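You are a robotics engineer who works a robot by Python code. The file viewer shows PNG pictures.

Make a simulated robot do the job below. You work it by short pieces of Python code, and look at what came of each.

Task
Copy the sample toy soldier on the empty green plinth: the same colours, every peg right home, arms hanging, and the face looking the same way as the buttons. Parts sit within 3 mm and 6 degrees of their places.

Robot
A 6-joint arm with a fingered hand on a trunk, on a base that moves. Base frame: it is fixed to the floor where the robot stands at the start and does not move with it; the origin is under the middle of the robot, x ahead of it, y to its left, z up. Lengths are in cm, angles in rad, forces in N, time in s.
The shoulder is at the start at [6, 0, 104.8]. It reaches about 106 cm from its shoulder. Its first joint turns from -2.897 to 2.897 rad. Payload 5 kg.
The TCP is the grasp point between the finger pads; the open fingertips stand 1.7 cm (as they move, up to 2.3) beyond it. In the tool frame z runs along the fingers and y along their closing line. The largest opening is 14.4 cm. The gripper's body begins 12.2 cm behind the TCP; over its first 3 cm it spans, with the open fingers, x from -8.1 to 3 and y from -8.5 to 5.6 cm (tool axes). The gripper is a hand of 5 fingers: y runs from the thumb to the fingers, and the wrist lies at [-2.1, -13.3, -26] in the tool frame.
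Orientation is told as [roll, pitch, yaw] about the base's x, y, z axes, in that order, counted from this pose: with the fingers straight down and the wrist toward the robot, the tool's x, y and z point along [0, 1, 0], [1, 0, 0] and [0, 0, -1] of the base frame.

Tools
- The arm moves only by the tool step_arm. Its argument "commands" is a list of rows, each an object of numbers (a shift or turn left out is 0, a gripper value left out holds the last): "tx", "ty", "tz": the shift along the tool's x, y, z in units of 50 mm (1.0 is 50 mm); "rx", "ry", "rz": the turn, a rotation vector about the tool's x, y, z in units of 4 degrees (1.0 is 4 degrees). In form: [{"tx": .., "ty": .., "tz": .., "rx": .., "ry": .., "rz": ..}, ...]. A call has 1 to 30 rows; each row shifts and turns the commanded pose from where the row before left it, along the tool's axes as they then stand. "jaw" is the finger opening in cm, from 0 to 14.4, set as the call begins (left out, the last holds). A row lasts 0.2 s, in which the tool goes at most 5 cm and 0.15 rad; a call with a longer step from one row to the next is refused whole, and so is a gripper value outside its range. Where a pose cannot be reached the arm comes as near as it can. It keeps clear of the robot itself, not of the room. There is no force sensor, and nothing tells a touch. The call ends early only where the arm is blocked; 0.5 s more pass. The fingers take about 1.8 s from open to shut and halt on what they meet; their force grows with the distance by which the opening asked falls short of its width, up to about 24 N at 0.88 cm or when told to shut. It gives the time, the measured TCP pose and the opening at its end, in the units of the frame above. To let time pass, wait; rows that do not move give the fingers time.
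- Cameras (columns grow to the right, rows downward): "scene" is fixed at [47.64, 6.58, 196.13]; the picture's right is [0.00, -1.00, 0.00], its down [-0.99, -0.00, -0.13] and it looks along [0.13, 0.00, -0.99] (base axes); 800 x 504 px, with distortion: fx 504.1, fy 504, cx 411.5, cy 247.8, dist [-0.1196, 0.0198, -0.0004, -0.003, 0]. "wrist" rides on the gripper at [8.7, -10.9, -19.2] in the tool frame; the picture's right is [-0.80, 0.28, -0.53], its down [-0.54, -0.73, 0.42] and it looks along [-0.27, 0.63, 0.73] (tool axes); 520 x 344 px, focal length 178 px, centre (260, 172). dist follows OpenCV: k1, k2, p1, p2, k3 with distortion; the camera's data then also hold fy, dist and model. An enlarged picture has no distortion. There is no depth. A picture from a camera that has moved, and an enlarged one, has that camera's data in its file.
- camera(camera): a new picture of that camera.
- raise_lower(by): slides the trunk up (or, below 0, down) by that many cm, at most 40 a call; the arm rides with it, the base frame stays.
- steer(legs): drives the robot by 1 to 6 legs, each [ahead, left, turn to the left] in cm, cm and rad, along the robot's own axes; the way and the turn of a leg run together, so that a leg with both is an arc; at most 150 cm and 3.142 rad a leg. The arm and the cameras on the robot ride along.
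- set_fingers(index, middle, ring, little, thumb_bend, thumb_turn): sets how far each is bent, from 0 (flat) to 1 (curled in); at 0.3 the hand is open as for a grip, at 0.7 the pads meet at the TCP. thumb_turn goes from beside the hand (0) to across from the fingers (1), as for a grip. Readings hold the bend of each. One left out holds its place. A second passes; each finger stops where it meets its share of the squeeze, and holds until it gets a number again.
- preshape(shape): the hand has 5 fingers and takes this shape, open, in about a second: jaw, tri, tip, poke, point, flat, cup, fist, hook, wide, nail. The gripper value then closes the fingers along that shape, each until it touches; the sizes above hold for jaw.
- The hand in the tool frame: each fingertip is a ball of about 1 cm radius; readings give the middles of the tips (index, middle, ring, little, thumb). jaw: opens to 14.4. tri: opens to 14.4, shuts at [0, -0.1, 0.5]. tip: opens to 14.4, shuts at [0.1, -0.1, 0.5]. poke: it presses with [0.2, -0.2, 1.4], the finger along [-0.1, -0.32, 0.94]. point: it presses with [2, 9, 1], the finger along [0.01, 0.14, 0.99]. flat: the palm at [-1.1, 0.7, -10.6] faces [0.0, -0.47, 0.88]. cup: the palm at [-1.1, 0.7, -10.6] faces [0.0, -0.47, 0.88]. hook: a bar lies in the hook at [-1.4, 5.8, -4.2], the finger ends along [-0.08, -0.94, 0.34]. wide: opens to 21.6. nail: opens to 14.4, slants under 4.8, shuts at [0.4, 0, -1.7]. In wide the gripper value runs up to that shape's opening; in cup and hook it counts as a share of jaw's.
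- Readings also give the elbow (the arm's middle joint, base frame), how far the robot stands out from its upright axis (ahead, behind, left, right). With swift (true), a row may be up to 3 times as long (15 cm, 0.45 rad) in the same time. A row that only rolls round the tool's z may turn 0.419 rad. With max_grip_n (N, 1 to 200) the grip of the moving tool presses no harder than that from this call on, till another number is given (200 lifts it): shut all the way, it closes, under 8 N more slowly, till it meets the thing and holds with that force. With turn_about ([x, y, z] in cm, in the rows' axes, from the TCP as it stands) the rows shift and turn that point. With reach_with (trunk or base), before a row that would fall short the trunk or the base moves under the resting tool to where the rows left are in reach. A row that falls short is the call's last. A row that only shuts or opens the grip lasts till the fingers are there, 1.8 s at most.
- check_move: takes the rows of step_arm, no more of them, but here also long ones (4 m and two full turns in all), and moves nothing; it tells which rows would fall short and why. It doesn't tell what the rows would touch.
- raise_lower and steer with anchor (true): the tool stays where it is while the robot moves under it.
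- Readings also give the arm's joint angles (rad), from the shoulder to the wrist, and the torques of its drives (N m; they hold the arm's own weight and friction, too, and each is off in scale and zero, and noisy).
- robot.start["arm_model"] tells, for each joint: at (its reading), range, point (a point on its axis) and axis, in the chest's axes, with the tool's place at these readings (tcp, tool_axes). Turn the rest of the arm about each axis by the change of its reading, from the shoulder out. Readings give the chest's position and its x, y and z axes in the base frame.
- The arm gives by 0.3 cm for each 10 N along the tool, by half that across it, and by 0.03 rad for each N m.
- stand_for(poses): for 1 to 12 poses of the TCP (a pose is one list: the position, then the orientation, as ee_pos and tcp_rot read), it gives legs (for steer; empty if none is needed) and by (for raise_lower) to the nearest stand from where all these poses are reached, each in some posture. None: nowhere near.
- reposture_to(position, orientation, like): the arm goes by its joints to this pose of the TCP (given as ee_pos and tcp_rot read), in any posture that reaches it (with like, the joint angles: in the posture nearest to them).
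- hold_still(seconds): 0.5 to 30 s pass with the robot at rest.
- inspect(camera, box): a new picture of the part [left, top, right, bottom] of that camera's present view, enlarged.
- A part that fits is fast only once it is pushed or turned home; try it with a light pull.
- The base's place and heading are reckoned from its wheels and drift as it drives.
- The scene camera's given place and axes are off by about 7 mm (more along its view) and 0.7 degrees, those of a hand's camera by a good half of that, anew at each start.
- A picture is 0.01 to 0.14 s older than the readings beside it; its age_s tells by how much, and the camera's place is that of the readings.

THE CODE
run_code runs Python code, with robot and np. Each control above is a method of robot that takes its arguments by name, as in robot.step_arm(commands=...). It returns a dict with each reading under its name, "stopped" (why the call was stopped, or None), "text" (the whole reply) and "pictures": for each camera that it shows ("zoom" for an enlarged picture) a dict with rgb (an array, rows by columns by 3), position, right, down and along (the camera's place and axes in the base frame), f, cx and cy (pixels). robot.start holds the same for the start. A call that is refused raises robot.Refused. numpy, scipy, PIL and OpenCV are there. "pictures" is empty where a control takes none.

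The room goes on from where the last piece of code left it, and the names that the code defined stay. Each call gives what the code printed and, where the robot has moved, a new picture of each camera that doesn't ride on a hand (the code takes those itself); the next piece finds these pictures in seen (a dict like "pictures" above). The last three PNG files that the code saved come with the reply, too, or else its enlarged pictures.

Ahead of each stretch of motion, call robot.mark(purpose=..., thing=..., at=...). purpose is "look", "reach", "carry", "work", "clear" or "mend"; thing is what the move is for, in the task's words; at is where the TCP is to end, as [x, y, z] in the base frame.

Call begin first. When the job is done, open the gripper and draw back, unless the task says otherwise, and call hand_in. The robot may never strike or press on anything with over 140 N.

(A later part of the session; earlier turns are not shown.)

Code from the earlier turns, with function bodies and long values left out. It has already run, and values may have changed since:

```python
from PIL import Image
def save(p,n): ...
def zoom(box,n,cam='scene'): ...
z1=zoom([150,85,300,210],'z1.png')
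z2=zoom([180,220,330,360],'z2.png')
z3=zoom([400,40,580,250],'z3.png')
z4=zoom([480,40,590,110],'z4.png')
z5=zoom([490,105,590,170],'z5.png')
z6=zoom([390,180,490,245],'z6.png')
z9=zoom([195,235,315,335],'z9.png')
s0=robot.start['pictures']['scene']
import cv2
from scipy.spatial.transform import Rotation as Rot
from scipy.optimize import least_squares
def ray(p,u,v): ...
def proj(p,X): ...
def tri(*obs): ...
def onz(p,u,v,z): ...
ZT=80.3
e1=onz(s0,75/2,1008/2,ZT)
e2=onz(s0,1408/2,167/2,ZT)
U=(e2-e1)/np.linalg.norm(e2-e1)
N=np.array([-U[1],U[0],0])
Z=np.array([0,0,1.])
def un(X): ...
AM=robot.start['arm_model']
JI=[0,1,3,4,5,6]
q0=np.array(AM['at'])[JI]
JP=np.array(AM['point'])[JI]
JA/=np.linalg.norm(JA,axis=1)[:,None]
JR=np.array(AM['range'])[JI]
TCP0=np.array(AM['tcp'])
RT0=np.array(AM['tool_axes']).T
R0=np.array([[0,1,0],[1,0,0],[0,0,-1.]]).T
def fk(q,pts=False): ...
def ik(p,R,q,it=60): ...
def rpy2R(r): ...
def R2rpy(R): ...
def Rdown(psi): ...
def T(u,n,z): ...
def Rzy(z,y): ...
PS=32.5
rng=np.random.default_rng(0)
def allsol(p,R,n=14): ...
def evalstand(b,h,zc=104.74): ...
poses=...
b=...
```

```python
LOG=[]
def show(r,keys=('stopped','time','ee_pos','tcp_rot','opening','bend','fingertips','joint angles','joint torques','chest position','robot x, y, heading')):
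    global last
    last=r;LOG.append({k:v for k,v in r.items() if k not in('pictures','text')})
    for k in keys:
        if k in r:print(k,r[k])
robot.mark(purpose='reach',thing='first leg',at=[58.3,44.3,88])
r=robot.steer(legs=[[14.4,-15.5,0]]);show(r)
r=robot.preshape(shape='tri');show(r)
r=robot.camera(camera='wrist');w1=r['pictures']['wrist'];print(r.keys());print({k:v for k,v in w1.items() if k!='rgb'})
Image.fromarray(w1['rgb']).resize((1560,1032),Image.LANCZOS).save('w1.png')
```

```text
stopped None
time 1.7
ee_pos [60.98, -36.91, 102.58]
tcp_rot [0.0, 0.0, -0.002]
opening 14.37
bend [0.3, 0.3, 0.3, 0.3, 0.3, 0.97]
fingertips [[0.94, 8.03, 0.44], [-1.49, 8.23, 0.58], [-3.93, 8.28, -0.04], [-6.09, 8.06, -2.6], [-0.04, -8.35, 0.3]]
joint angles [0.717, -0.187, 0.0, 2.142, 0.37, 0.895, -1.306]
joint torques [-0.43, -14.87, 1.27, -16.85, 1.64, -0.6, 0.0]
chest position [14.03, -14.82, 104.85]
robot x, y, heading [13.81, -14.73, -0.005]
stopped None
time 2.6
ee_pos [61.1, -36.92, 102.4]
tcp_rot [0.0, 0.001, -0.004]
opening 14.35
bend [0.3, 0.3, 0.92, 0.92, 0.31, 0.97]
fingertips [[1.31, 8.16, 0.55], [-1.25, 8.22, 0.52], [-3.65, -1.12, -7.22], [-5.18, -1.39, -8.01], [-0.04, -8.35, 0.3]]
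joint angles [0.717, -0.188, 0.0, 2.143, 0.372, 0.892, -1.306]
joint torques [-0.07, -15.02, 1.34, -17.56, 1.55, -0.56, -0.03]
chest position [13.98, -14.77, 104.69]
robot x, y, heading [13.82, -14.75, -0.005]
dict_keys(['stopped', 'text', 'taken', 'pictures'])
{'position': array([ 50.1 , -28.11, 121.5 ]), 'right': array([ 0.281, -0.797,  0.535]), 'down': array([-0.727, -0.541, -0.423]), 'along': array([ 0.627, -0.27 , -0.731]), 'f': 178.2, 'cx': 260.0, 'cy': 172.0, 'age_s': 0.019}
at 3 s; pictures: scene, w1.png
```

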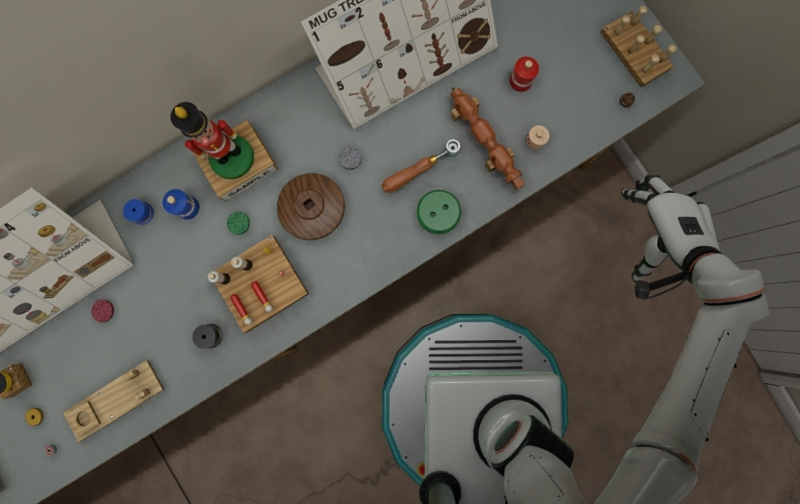

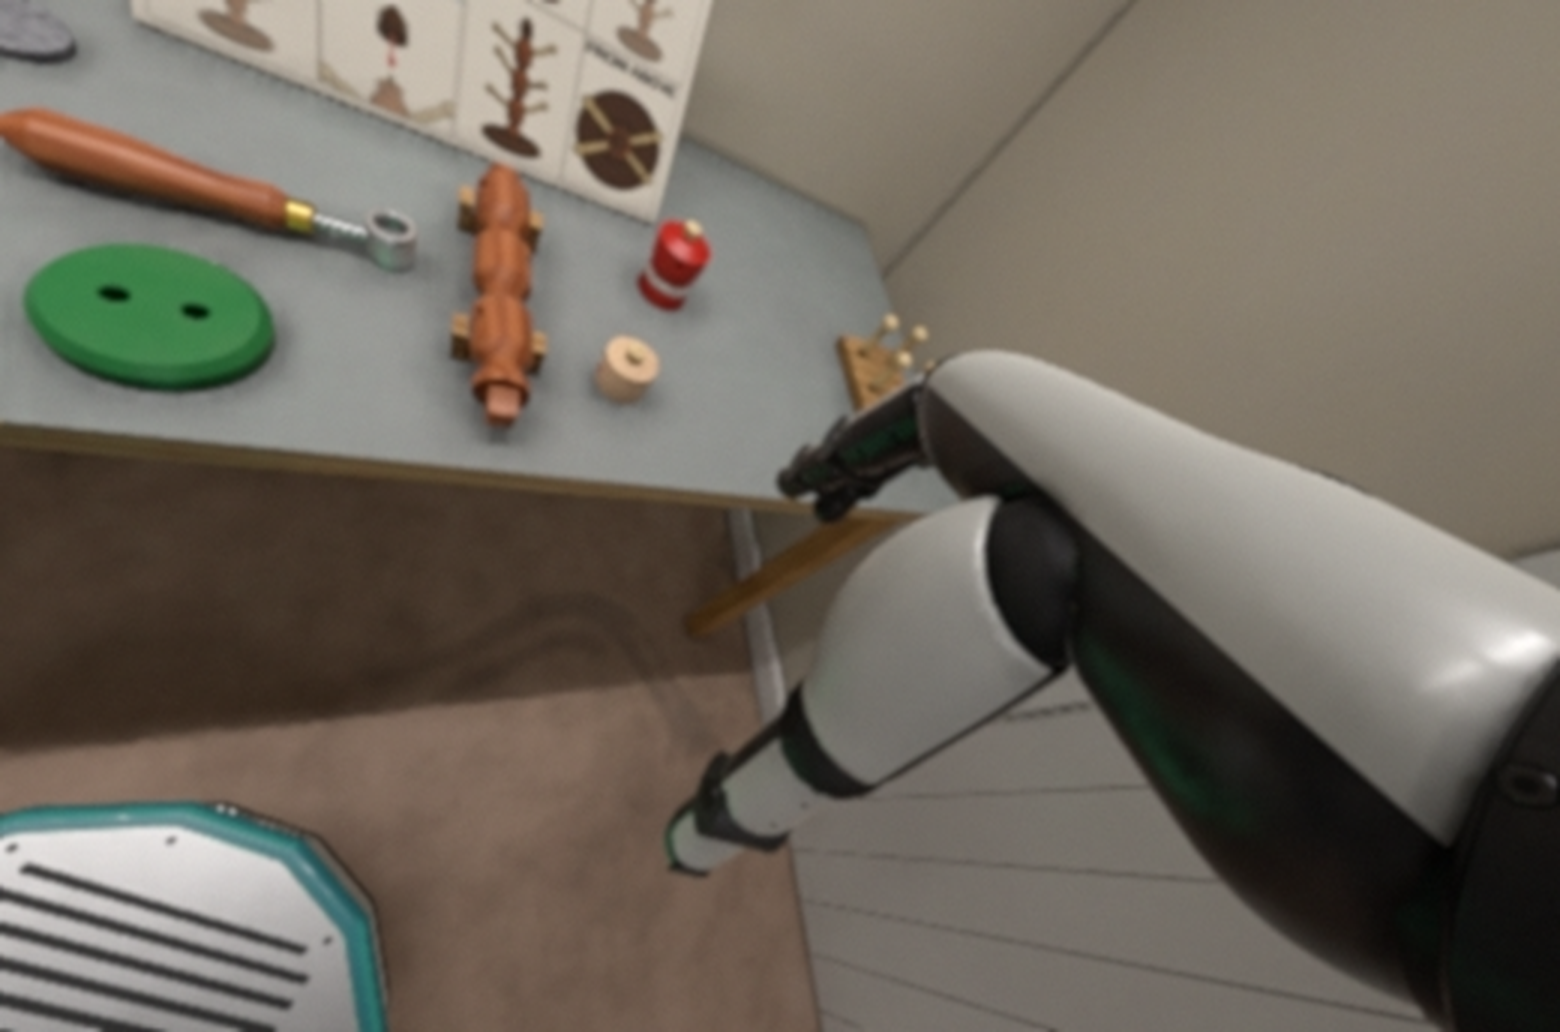

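```python
import time, pickle
def mosaic(cam,box=None,S=6):
    W,H=(520,344) if cam=='wrist' else (800,504)
    f0,cx0,cy0=(178.2,260.,172.) if cam=='wrist' else (504.1,411.5,247.8)
    if box is None:box=[0,0,W,H]
    tw,th=W/S,H/S
    nx=int(np.ceil((box[2]-box[0]-tw)/(tw*0.9)))+1;ny=int(np.ceil((box[3]-box[1]-th)/(th*0.9)))+1
    xs=np.linspace(box[0],max(box[0],box[2]-tw),max(nx,1));ys=np.linspace(box[1],max(box[1],box[3]-th),max(ny,1))
    pad=0 if cam=='wrist' else 200
    F=f0*S;CX=cx0*S+pad;CY=cy0*S+pad;OW,OH=W*S+2*pad,H*S+2*pad
    acc=np.zeros((OH,OW,3),np.float32);wt=np.zeros((OH,OW),np.float32)
    for y in ys:
        for x in xs:
            p=robot.inspect(camera=cam,box=[float(x),float(y),float(min(W,x+tw)),float(min(H,y+th))])['pictures']['zoom']
            k=F/p['f'];h,w=p['rgb'].shape[:2]
            # pixel centres: continuous coordinate = index+0.5
            x0=int(max(0,np.floor(CX-k*p['cx'])));y0=int(max(0,np.floor(CY-k*p['cy'])))
            x1=int(min(OW,np.ceil(CX+k*(w-p['cx']))));y1=int(min(OH,np.ceil(CY+k*(h-p['cy']))))
            M=np.array([[k,0,CX+k*(0.5-p['cx'])-0.5-x0],[0,k,CY+k*(0.5-p['cy'])-0.5-y0]])
            im=cv2.warpAffine(p['rgb'].astype(np.float32),M,(x1-x0,y1-y0),flags=cv2.INTER_CUBIC,borderMode=cv2.BORDER_REPLICATE)
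            wy=np.minimum(np.arange(y1-y0),np.arange(y1-y0)[::-1])+0.01;wx=np.minimum(np.arange(x1-x0),np.arange(x1-x0)[::-1])+0.01
            ww=np.outer(np.minimum(wy,20),np.minimum(wx,20)).astype(np.float32)
            acc[y0:y1,x0:x1]+=im*ww[...,None];wt[y0:y1,x0:x1]+=ww
    out={k:np.array(p[k],float) for k in('position','right','down','along')}
    out.update(rgb=np.clip(acc/np.maximum(wt,1e-6)[...,None],0,255).astype(np.uint8),f=F,cx=CX-0.5,cy=CY-0.5,cam=cam,read=LOG[-1])
    return out
V={}
t=time.time();V['w1']=mosaic('wrist',[0,0,320,180]);print(time.time()-t)
t=time.time();V['s']=mosaic('scene',[100,20,620,360]);print(time.time()-t)
def crop(p,box,n,s=1,pts=None,grid=0,gain=1):
    x0,y0,x1,y1=[int(b) for b in box];x0=max(x0,0);y0=max(y0,0)
    im=p['rgb'][y0:y1,x0:x1]
    if gain!=1:im=(255*(im/255.)**(1/gain)).astype(np.uint8)
    im=cv2.resize(im,None,fx=s,fy=s,interpolation=cv2.INTER_CUBIC if s>=1 else cv2.INTER_AREA).copy()
    if grid:
        for x in range((x0//grid+1)*grid,x1,grid):
            X=int((x-x0+.5)*s);cv2.line(im,(X,0),(X,8),(255,255,0),1);cv2.putText(im,str(x),(X-16,20),0,0.4,(255,255,0),1)
        for y in range((y0//grid+1)*grid,y1,grid):
            Y=int((y-y0+.5)*s);cv2.line(im,(0,Y),(8,Y),(255,255,0),1);cv2.putText(im,str(y),(10,Y+4),0,0.4,(255,255,0),1)
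    if pts is not None:
        for P,c in pts:
            for u,v in np.atleast_2d(P):
                if abs(u)<1e4 and abs(v)<1e4:cv2.circle(im,(int(((u-x0+.5)*s-.5)*16),int(((v-y0+.5)*s-.5)*16)),14,c,-1,cv2.LINE_AA,4)
    if n:Image.fromarray(im).save(n)
    return im
crop(V['w1'],[0,0,1600,1008],'a.png')
crop(V['s'],[700,250,3900,2400],'b.png',0.5)
```

```text
8.781334638595581
30.85719060897827
at 3 s; pictures: a.png, b.png
```

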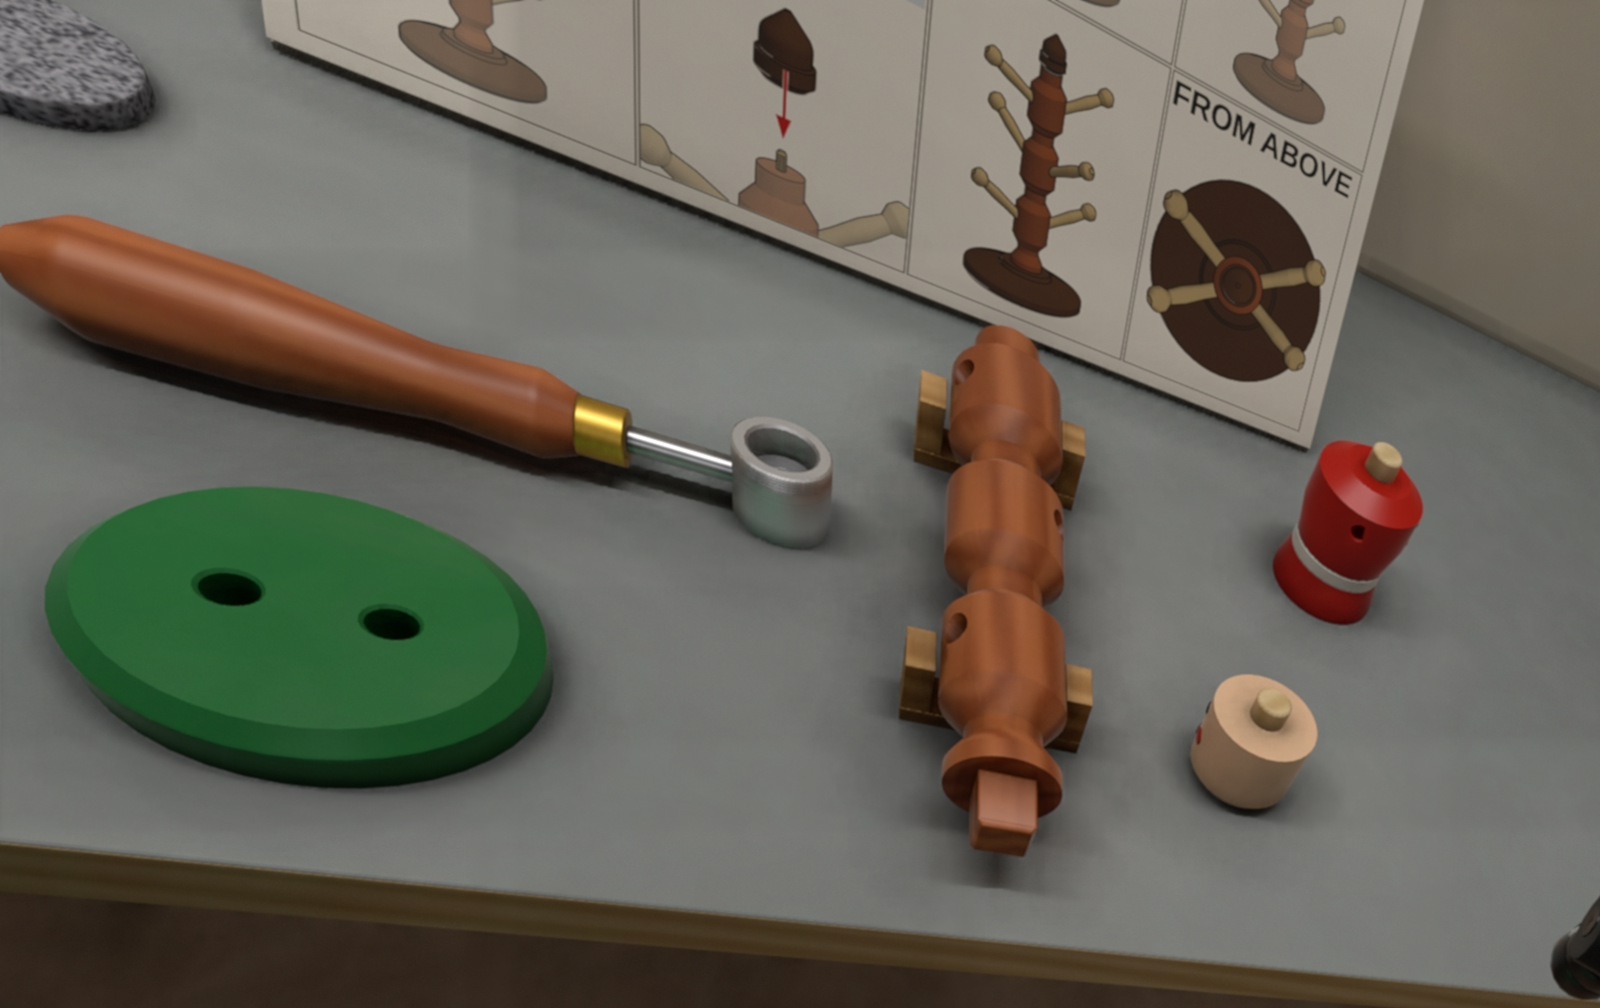

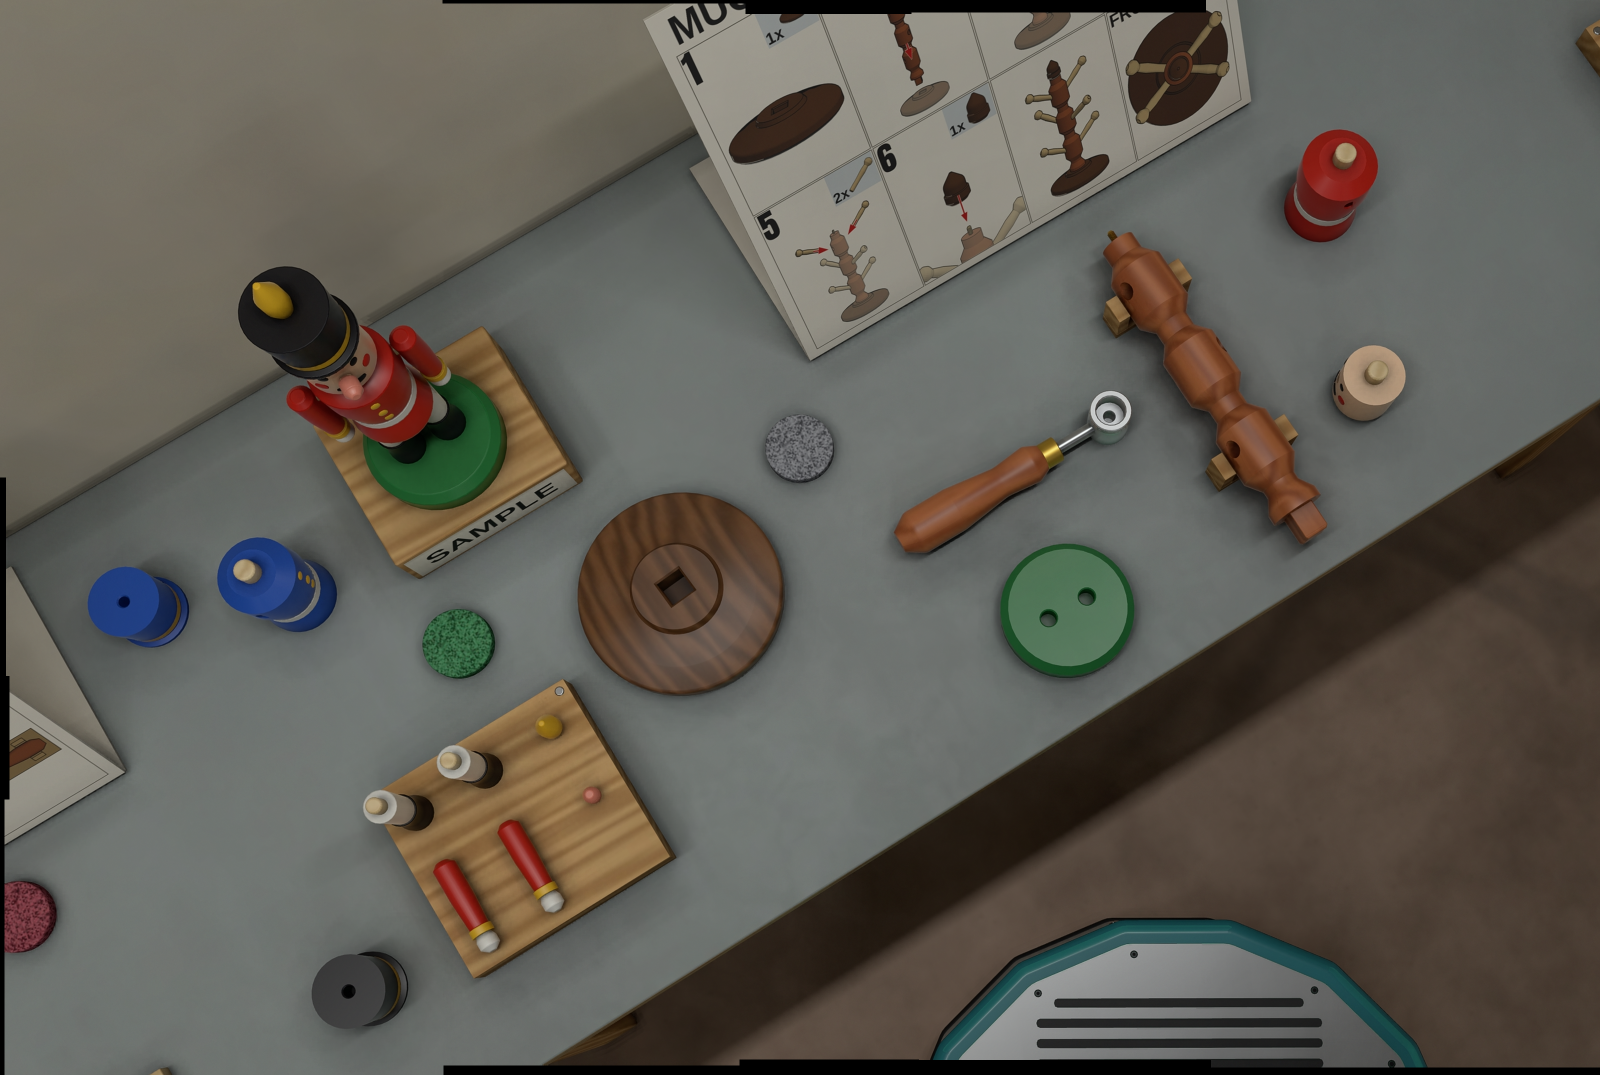

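```python
CH=np.array([14.0,-14.8,104.76]);HD=-0.003
def meas(r=None):
    r=r or last
    return np.array(r['ee_pos'],float),rpy2R(r['tcp_rot'])
CMD=[np.array([61.04,-36.92,102.48]),rpy2R([0,0,-0.003])]
def rows_for(wps,v=4.5,w=0.14,start=None,ease=True):
    p,R=start or CMD;rows=[];P=[]
    for k,(p1,R1) in enumerate(wps):
        p1=np.array(p1,float);rv=Rot.from_matrix(R.T@R1).as_rotvec()
        n=max(1,int(np.ceil(max(np.linalg.norm(p1-p)/v,np.linalg.norm(rv)/w)-1e-6)))
        ts=list(np.arange(1,n+1)/n)
        if ease and n>=3 and k==len(wps)-1:ts=ts[:-1]+[1-0.35/n,1]
        pa,Ra=p,R
        for t in ts:
            pn=pa+(p1-pa)*t;Rn=Ra@Rot.from_rotvec(rv*t).as_matrix()
            d=R.T@(pn-p)/5.;a=Rot.from_matrix(R.T@Rn).as_rotvec()/np.radians(4)
            rows.append(dict(tx=float(d[0]),ty=float(d[1]),tz=float(d[2]),rx=float(a[0]),ry=float(a[1]),rz=float(a[2])))
            p,R=pn,Rn;P.append((p,R))
    return rows,P
def qnow():return np.array(last['joint angles'])[JI]
def sim(wps,v=4.5,w=0.14,verbose=True,start=None,q=None):
    rows,P=rows_for(wps,v,w,start);q=qnow() if q is None else q;Rb=Rot.from_euler('z',HD).as_matrix();worst=0;Q=[]
    ch=np.array([CH[0],CH[1],last['chest position'][2]])
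    for p,R in P:
        q1,e=ik(Rb.T@(p-ch),Rb.T@R,q,100);Q.append(np.r_[q1,e,np.abs(q1-q).max()]);q=q1
    Q=np.array(Q)
    if verbose:print('rows',len(rows),'max err %.2f'%Q[:,6].max(),'max dq %.2f'%Q[:,7].max(),'min|q5| %.2f'%np.abs(Q[:,4]).min(),'end',Q[-1,:6])
    return Q
def go(wps,v=4.5,w=0.14,extra=0,**kw):
    global CMD
    rows,P=rows_for(wps,v,w)
    rows=rows+[dict(tx=0.)]*extra
    for i in range(0,len(rows),30):
        r=robot.step_arm(commands=rows[i:i+30],**kw)
        if r['stopped']:break
    show(r,keys=('stopped','time','ee_pos','tcp_rot','opening','joint angles','joint torques'))
    CMD=list(P[-1]);p,R=meas(r)
    print('cmd',CMD[0],'meas-cmd',p-CMD[0],Rot.from_matrix(R@CMD[1].T).as_rotvec(),'chest z',r['chest position'][2])
    LOG[-1]['cmd']=(CMD[0].copy(),CMD[1].copy())
    if r['stopped'] or 'short' in r['text']:print(r['text'])
    return r
wp=[(np.array([62,-8,100.]),Rdown(12))]
sim(wp+[(np.array([58.3,44.3,97.]),Rdown(32.5))])
print(robot.check_move(commands=rows_for(wp)[0])['text'])
r=go(wp,jaw=6)
print(r['fingertips'],r['pictures'].keys())
V['w2']=mosaic('wrist',[0,0,400,260])
crop(V['w2'],[0,0,2400,1560],'a.png',2/3)
```

```text
rows 20 max err 0.00 max dq 0.20 min|q5| 0.56 end [-1.061  0.427  1.542 -0.685  0.75   0.612]
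every row is in reach
fingertips at the last pose, as now bent (base frame): [[69.6, -5.1, 99.5], [70.2, -7.6, 99.4], [61.6, -11.8, 107.3], [61.7, -13.4, 107.9], [53.8, -9.7, 99.8]]
stopped None
time 4.7
ee_pos [61.89, -8.05, 100.01]
tcp_rot [-0.005, 0.005, 0.211]
opening 6.02
joint angles [-0.072, -0.387, 0.0, 2.372, 0.002, 0.611, -0.408]
joint torques [-0.14, -11.3, 1.14, -17.73, 0.15, -1.82, 0.06]
cmd [ 62.  -8. 100.] meas-cmd [-0.11 -0.05  0.01] [-0.006  0.004  0.002] chest z 104.72
[[1.3, 3.99, 0.5], [-1.33, 3.88, 0.55], [-3.54, -0.97, -7.9], [-5.23, -1.22, -8.79], [0.09, -4.05, 0.35]] dict_keys([])
at 5 s; pictures: scene, a.png
```

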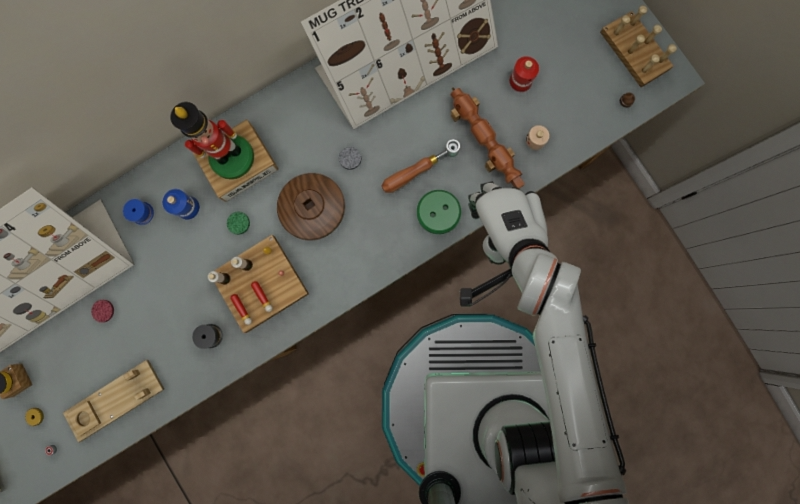

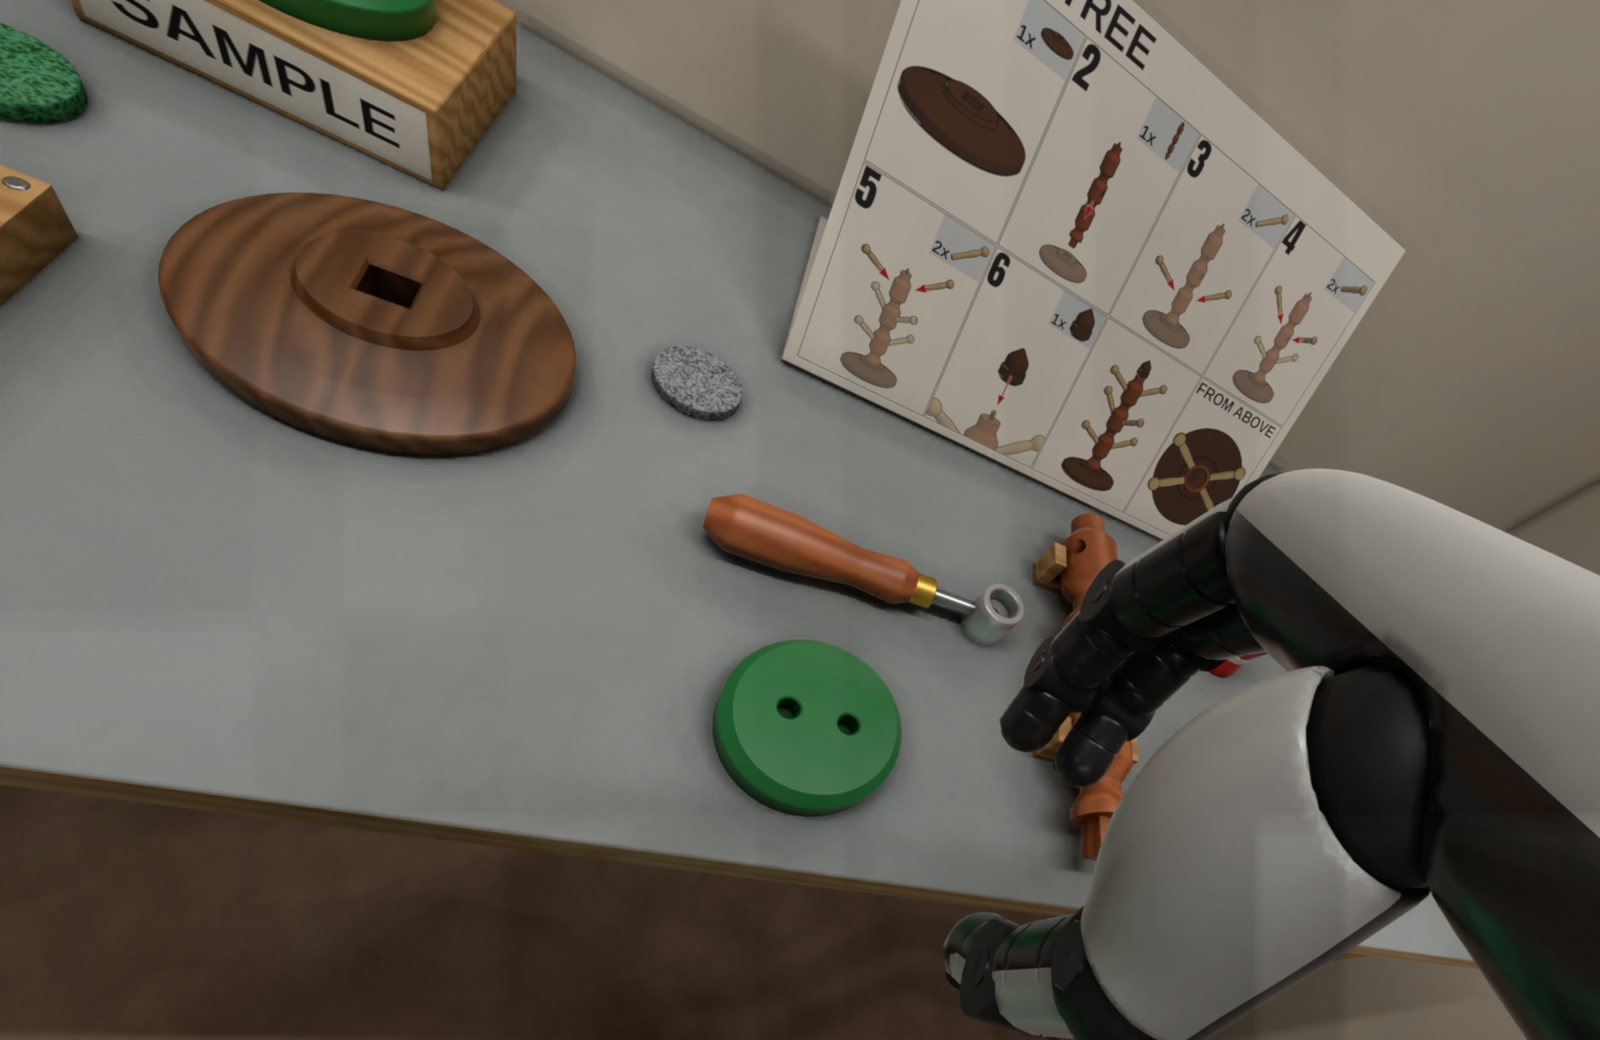

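```python
r=go([(np.array([60,21,98.5]),Rdown(23))],jaw=5.5)
V['w3']=mosaic('wrist',[0,0,400,290])
crop(V['w3'],[0,0,2400,1740],'a.png',2/3)
```

```text
stopped None
time 6.9
ee_pos [60.15, 21.04, 98.52]
tcp_rot [-0.001, 0.007, 0.404]
opening 5.49
joint angles [-0.787, -0.042, 0.0, 2.096, -0.614, 0.613, 0.559]
joint torques [-0.65, -19.39, 1.53, -17.46, -0.82, -1.78, 0.03]
cmd [60.  21.  98.5] meas-cmd [0.15 0.04 0.02] [-0.004  0.006  0.003] chest z 104.66
at 7 s; pictures: scene, a.png
```

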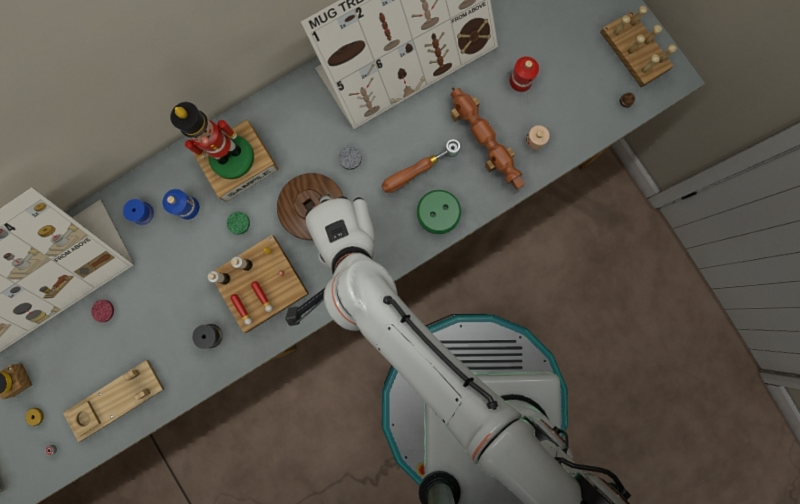

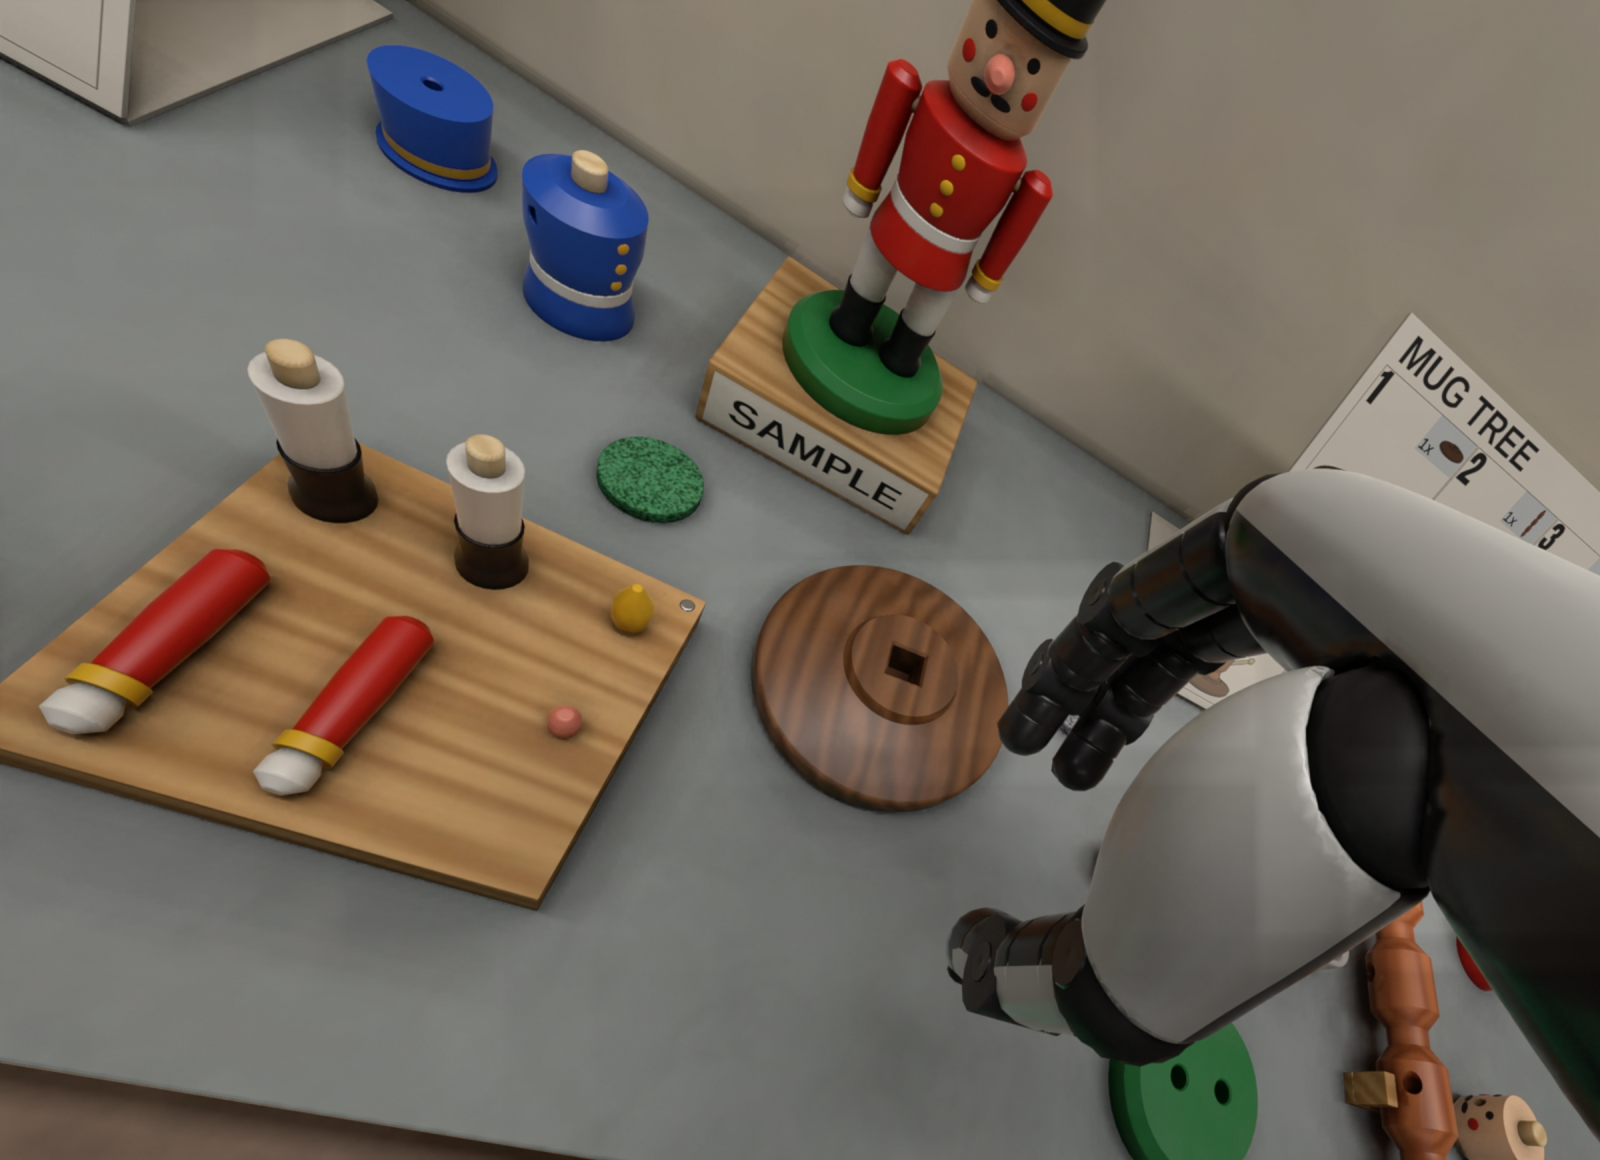

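```python
def px(k,u,v):
    if k=='s':return (V['s'],700+2*u+.5,250+2*v+.5)
    if k=='w1':return (V[k],u,v)
    return (V[k],1.5*u+.25,1.5*v+.25)
Xl,e=tri(px('s',450,760),px('w3',485,447));print(Xl,e)
print(tri(px('s',375,805),px('w3',290,352)))
print(tri(px('s',559,691),px('w3',687,605),px('w2',16,184)))
r=go([(np.array([Xl[0],Xl[1],94.5]),Rdown(32.5))],jaw=5)
V['w4']=mosaic('wrist',[0,0,400,344])
crop(V['w4'],[0,0,2400,2064],'a.png',2/3)
```

```text
[57.517 44.534 90.677] [0.834, 0.834]
(array([54.178, 49.033, 91.595]), [0.828, 0.828])
(array([63.378, 39.351, 82.751]), [1.01, 0.474, 0.554])
stopped None
time 9.5
ee_pos [57.29, 44.69, 94.55]
tcp_rot [-0.001, 0.005, 0.568]
opening 5.12
joint angles [-1.075, 0.442, 0.0, 1.581, -0.716, 0.705, 0.688]
joint torques [-0.05, -31.83, 1.21, -17.27, -1.11, -1.63, 0.04]
cmd [57.517 44.534 94.5  ] meas-cmd [-0.227  0.156  0.05 ] [-0.004  0.004  0.001] chest z 104.7
at 10 s; pictures: scene, a.png
```

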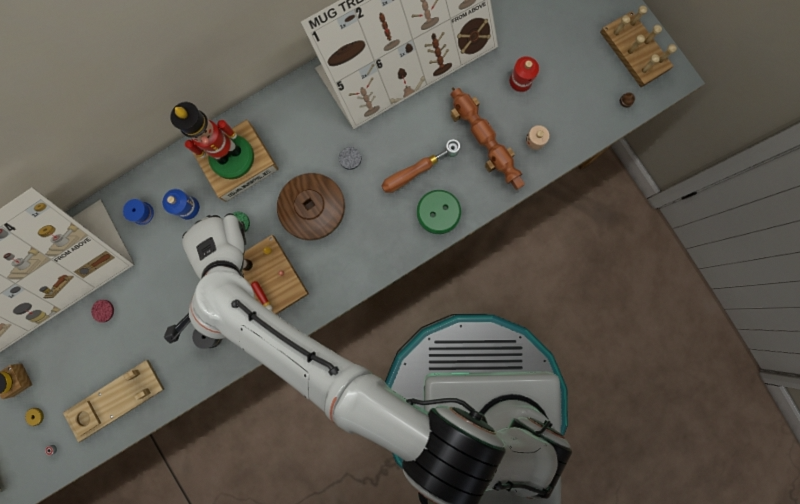

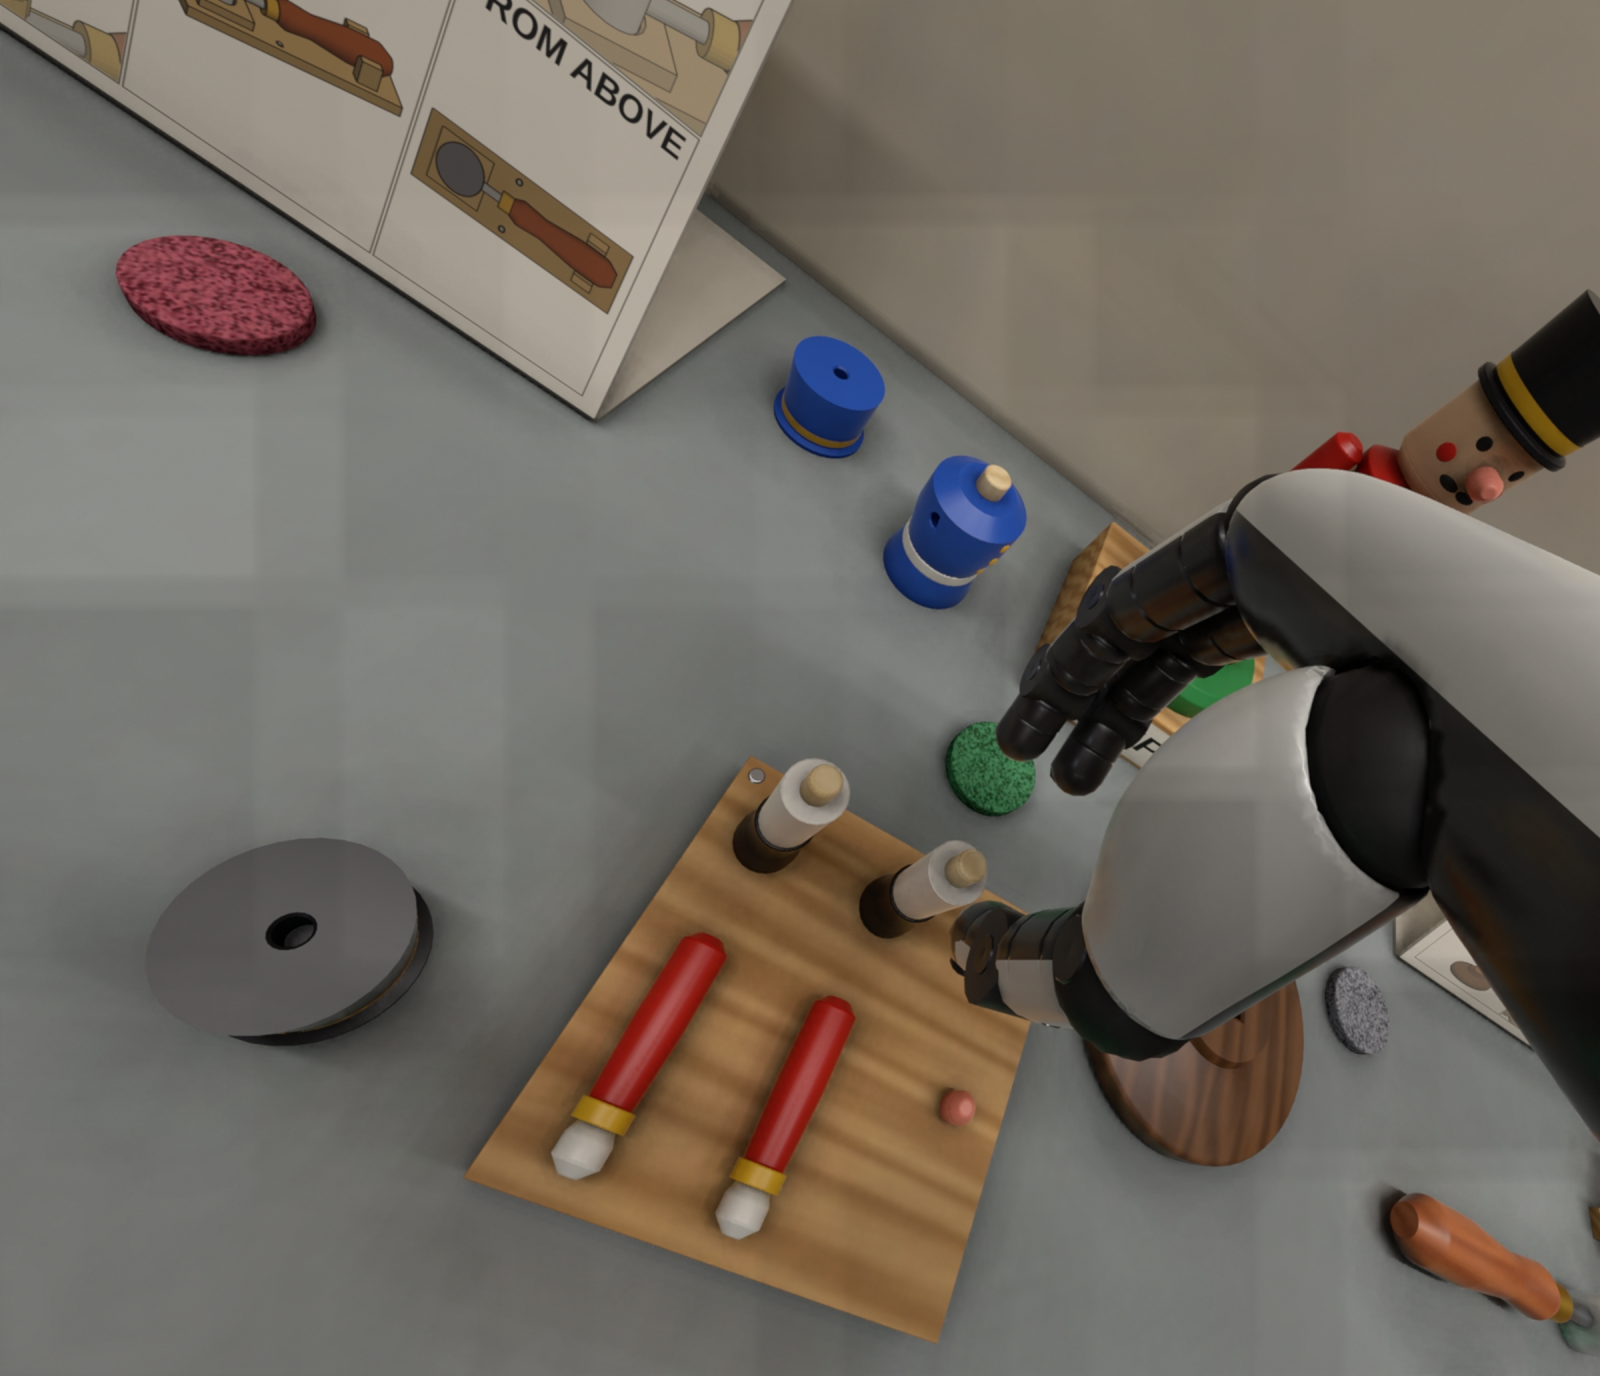

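```python
def camR(p):return np.stack([p['right'],p['down'],p['along']],1)
for k in ['w1','w2','w3','w4']:
    p=V[k];x,R=meas(p['read']);print(k,R.T@(p['position']-x),(R.T@camR(p)).ravel())
    q=np.array(p['read']['joint angles'])[JI];xf,Rf=fk(q);Rb=Rot.from_euler('z',p['read']['robot x, y, heading'][2]).as_matrix()
    print('   fk-meas',Rb@xf+p['read']['chest position']-x,Rot.from_matrix(Rb@Rf@R.T).as_rotvec(),p['read']['chest position'],p['read']['robot x, y, heading'])
F={
'holeL':dict(s=(1048.5,618.3),w1=(227.5,586),w2=(789,707),w3=(1179,1076)),
'holeR':dict(s=(1086.5,596.5),w1=(389,621.5),w2=(848,723),w3=(1222,1091)),
'screwR':dict(s=(559,691),w2=(16,184),w3=(687,605)),
'c1':dict(s=(565,680),w2=(50,183),w3=(705,601)),
'c2':dict(s=(670,854.5),w3=(537,903),w4=(939,1342)),
'c3':dict(s=(474,975),w4=(466,1176)),
'bTFR':dict(s=(571,462),w2=(438,113),w3=(937,494)),
'bBFR':dict(s=(582,483),w2=(443,188),w3=(908,533)),
'bTFL':dict(s=(395,566),w3=(711,361)),
'bTBR':dict(s=(483,327),w2=(516,14),w3=(976,382)),
'bTBL':dict(w3=(790,259),w4=(1113,522)),
'sBL':dict(s=(811,359),w1=(268,38),w2=(783,358),w4=(1397,955)),
'sBR':dict(s=(1250,101),w1=(1311,446)),
'sTL':dict(s=(644,19),w3=(1413,313)),
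'bluehat':dict(s=(124,601.5),w3=(432,83),w4=(841,373)),
'hat':dict(s=(348,992),w4=(291,931)),
'lsF':dict(s=(125,771),w3=(127,120),w4=(597,417)),
'lsB':dict(s=(11,568),w3=(392,15),w4=(785,282)),
'legR':dict(s=(450,760),w3=(485,447),w4=(968,866)),
'legL':dict(s=(375,805),w3=(290,352),w4=(824,781)),
'bodypeg':dict(s=(1346,153),w1=(1385,454)),
'headpeg':dict(s=(1378,370),w1=(1273,702),w3=(1536,1134)),
'bluepeg':dict(s=(244,570),w3=(589,163),w4=(997,478)),
'sx1':dict(s=(871,148),w2=(994,245)),
'sx2':dict(s=(990,79),w2=(1108,315)),
'sx3':dict(s=(1108,12),w1=(1172,67),w2=(1201,374)),
'sx4':dict(s=(1137,159),w1=(1123,359),w2=(1124,511)),
'sx5':dict(s=(1031,222),w1=(907,272),w2=(1032,466)),
'sx6':dict(s=(923,286),w1=(637,164),w2=(925,414)),
'burner':dict(s=(1110.5,411),w1=(782,449),w2=(1002,605)),
'eyeL':dict(w3=(991,29),w4=(1484,443)),
'cheekL':dict(w3=(968,50),w4=(1446,452)),
}
OBS=[(n,k)+px(k,*uv)[1:] for n,d in F.items() for k,uv in d.items()]
def withpose(p,x,R):
    o=dict(p);o['position']=x;o['right'],o['down'],o['along']=R.T;return o
def ortho(R):return Rot.from_matrix(R).as_matrix()
def BA(OBS,sig=1.5):
    names=sorted({o[0] for o in OBS});views=sorted({o[1] for o in OBS if o[1]!='s'})
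    X0=np.array([tri(*[(V[k],u,v) for n2,k,u,v in OBS if n2==n])[0] for n in names])
    def cams(a):
        C={'s':withpose(V['s'],V['s']['position']+a[6:9],Rot.from_rotvec(a[9:12]).as_matrix()@ortho(camR(V['s'])))}
        for i,k in enumerate(views):
            d=a[12+6*i:18+6*i];R=ortho(camR(V[k]));x=V[k]['position'];tcp=np.array(V[k]['read']['ee_pos'])
            x=x+R@a[0:3];R=R@Rot.from_rotvec(a[3:6]).as_matrix()
            D=Rot.from_rotvec(d[3:]).as_matrix();C[k]=withpose(V[k],tcp+d[:3]+D@(x-tcp),D@R)
        return C
    nc=12+6*len(views)
    pri=np.r_[[.25]*3,[.005]*3,[1.]*3,[.015]*3,([.08]*3+[.002]*3)*len(views)]
    def f(a):
        C=cams(a);X=a[nc:].reshape(-1,3)
        r=[(proj(C[k],X[names.index(n)])[0]-(u,v))/sig for n,k,u,v in OBS]
        return np.r_[np.ravel(r),a[:nc]/pri]
    s=least_squares(f,np.r_[np.zeros(nc),X0.ravel()],loss='soft_l1',f_scale=2,x_scale=np.r_[pri,np.ones(X0.size)*.1])
    r=f(s.x)[:2*len(OBS)].reshape(-1,2)*sig
    cov=np.linalg.inv(s.jac.T@s.jac)
    print('rms',np.sqrt((r**2).mean()),'he',s.x[:6],'+-',np.sqrt(np.diag(cov))[:6],'scene',s.x[6:12]);print(s.x[12:nc].reshape(-1,6))
    print([(o[0],o[1],np.round(e,1).tolist()) for o,e in zip(OBS,r) if np.linalg.norm(e)>2.5])
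    return cams(s.x),dict(zip(names,s.x[nc:].reshape(-1,3))),s.x
C,XP,sol=BA(OBS)
for n in XP:print(n,XP[n],un(XP[n]))
```

```text
w1 [  8.766 -11.054 -19.089] [-0.795 -0.544 -0.267  0.284 -0.724  0.629 -0.535  0.424  0.73 ]
   fk-meas [-0.219 -0.127  0.058] [-0.001 -0.002 -0.002] [13.98, -14.77, 104.69] [13.82, -14.75, -0.005]
w2 [  8.872 -10.928 -19.12 ] [-0.796 -0.542 -0.271  0.283 -0.727  0.625 -0.536  0.421  0.732]
   fk-meas [-0.037 -0.086 -0.057] [ 0.     0.001 -0.005] [14.07, -14.75, 104.72] [13.82, -14.75, -0.005]
w3 [  9.023 -11.059 -19.162] [-0.797 -0.542 -0.267  0.282 -0.725  0.629 -0.534  0.426  0.73 ]
   fk-meas [-0.11   0.008  0.   ] [ 0.003 -0.    -0.006] [13.97, -14.64, 104.66] [13.82, -14.75, -0.005]
w4 [  8.679 -10.844 -19.115] [-0.798 -0.54  -0.268  0.282 -0.726  0.627 -0.533  0.425  0.732]
   fk-meas [ 0.229 -0.248  0.021] [ 0.002 -0.001 -0.004] [13.99, -14.67, 104.7] [13.82, -14.75, -0.005]
rms 1.3173638992432082 he [-0.008 -0.059  0.07  -0.008 -0.001  0.002] +- [0.236 0.239 0.251 0.004 0.003 0.002] scene [-1.821  0.966  0.538 -0.003 -0.003 -0.003]
[[ 0.001 -0.029 -0.021  0.     0.001 -0.002]
 [ 0.006  0.056  0.028  0.001  0.001  0.   ]
 [ 0.054 -0.011 -0.02  -0.    -0.002  0.   ]
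 [-0.052 -0.018  0.01  -0.001  0.001  0.   ]]
[('c2', 'w3', [2.4, -7.5]), ('c3', 's', [-0.2, 4.4]), ('bTFR', 's', [-4.5, 1.4]), ('bTFR', 'w3', [2.1, 1.4]), ('bBFR', 's', [0.8, -3.5]), ('bTFL', 's', [2.7, -1.7]), ('bTFL', 'w3', [-2.5, -1.2]), ('sTL', 'w3', [-1.2, -2.4]), ('lsF', 'w4', [-0.4, 3.2]), ('sx3', 's', [-3.6, 0.7]), ('sx3', 'w2', [2.6, 1.5]), ('sx6', 's', [1.8, -1.8]), ('sx6', 'w2', [-2.3, 1.0]), ('burner', 'w2', [1.2, -2.6])]
bBFR [80.091 38.91  80.375] [10.175 88.459 80.375]
bTBL [83.328 58.319 84.843] [ -4.462 101.611  84.843]
bTBR [90.987 45.743 84.984] [ 10.26  101.32   84.984]
bTFL [72.207 51.441 85.048] [-4.63  88.536 85.048]
bTFR [80.184 38.752 84.991] [10.358 88.452 84.991]
bluehat [69.521 72.076 84.467] [-23.481  97.349  84.467]
bluepeg [70.862 60.786 89.189] [-13.236  92.419  89.189]
bodypeg [103.077 -20.221  88.973] [72.401 76.104 88.973]
burner [84.8   -2.699 83.37 ] [47.806 70.092 83.37 ]
c1 [63.762 39.09  82.983] [ 1.256 74.78  82.983]
c2 [50.464 30.695 82.797] [ 1.198 59.054 82.797]
c3 [41.489 44.991 82.942] [-15.681  59.158  82.942]
cheekL [ 79.165  48.941 104.47 ] [  1.214  93.064 104.47 ]
eyeL [ 79.217  48.348 105.758] [  1.742  92.789 105.758]
hat [40.549 53.508 84.719] [-23.371  62.937  84.719]
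headpeg [ 87.38  -23.066  85.28 ] [66.374 61.334 85.28 ]
holeL [68.706  2.158 82.17 ] [35.067 59.123 82.17 ]
holeR [70.398 -0.777 82.158] [38.452 58.974 82.158]
legL [53.673 49.847 90.79 ] [-13.236  72.044  90.79 ]
legR [56.848 44.798 90.706] [-7.272 72.012 90.706]
lsB [73.139 83.414 80.368] [-31.104 106.488  80.368]
lsF [57.149 73.297 80.557] [-31.153  87.567  80.557]
sBL [90.072 21.016 80.479] [30.63  87.273 80.479]
sBR [112.119 -14.743  80.537] [72.635 86.674 80.537]
sTL [102.752  28.838 106.668] [ 30.839 102.17  106.668]
screwR [62.911 39.446 82.796] [ 0.499 74.253 82.796]
sx1 [101.692  15.433  92.303] [41.579 94.078 92.303]
sx2 [107.01    6.7    92.457] [51.801 93.876 92.457]
sx3 [112.281  -1.93   92.473] [61.912 93.689 92.473]
sx4 [106.801  -5.328  81.026] [61.837 87.241 81.026]
sx5 [101.41    3.286  81.099] [51.675 87.318 81.099]
sx6 [96.032 11.924 81.133] [41.5   87.418 81.133]
at 10 s; pictures: none, as the robot has not moved
```

```python
def around(p,X,hw,hh=None,s=2,pts=None,gain=1,n=None,grid=0):
    u,v=proj(p,X)[0];hh=hh or hw
    H,W=p['rgb'].shape[:2];x0=int(np.clip(u-hw,0,W-2*hw));y0=int(np.clip(v-hh,0,H-2*hh))
    return crop(p,[x0,y0,x0+2*hw,y0+2*hh],n,s,pts,grid,gain)
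def sheet(ims,n,cols=2):
    h=max(i.shape[0] for i in ims);w=max(i.shape[1] for i in ims);rws=(len(ims)+cols-1)//cols
    o=np.zeros((h*rws,w*cols,3),np.uint8)
    for k,i in enumerate(ims):o[k//cols*h:k//cols*h+i.shape[0],k%cols*w:k%cols*w+i.shape[1]]=i
    Image.fromarray(o).save(n)
sheet([around(C[k],XP['legR']-[0,0,4],130,s=3,gain=1.5,grid=50) for k in('w3','w4')],'a.png')
around(C['w3'],XP['cheekL']-[0,0,6.5],280,330,s=2,gain=1.3,n='b.png',grid=50)
sheet([around(C['w1'],XP['bodypeg']-[0,0,4],110,s=3.5,gain=1.3,grid=50),around(C['w1'],XP['headpeg']-[0,0,2.5],110,s=3.5,gain=1.3,grid=50),around(C['w3'],XP['headpeg']-[0,0,2.5],110,s=3.5,gain=1.3,grid=50),around(C['w3'],XP['bluepeg']-[0,0,4],160,s=2.4,gain=1.3,grid=50)],'c.png')
```

```text
at 10 s; pictures: a.png, b.png, c.png
```

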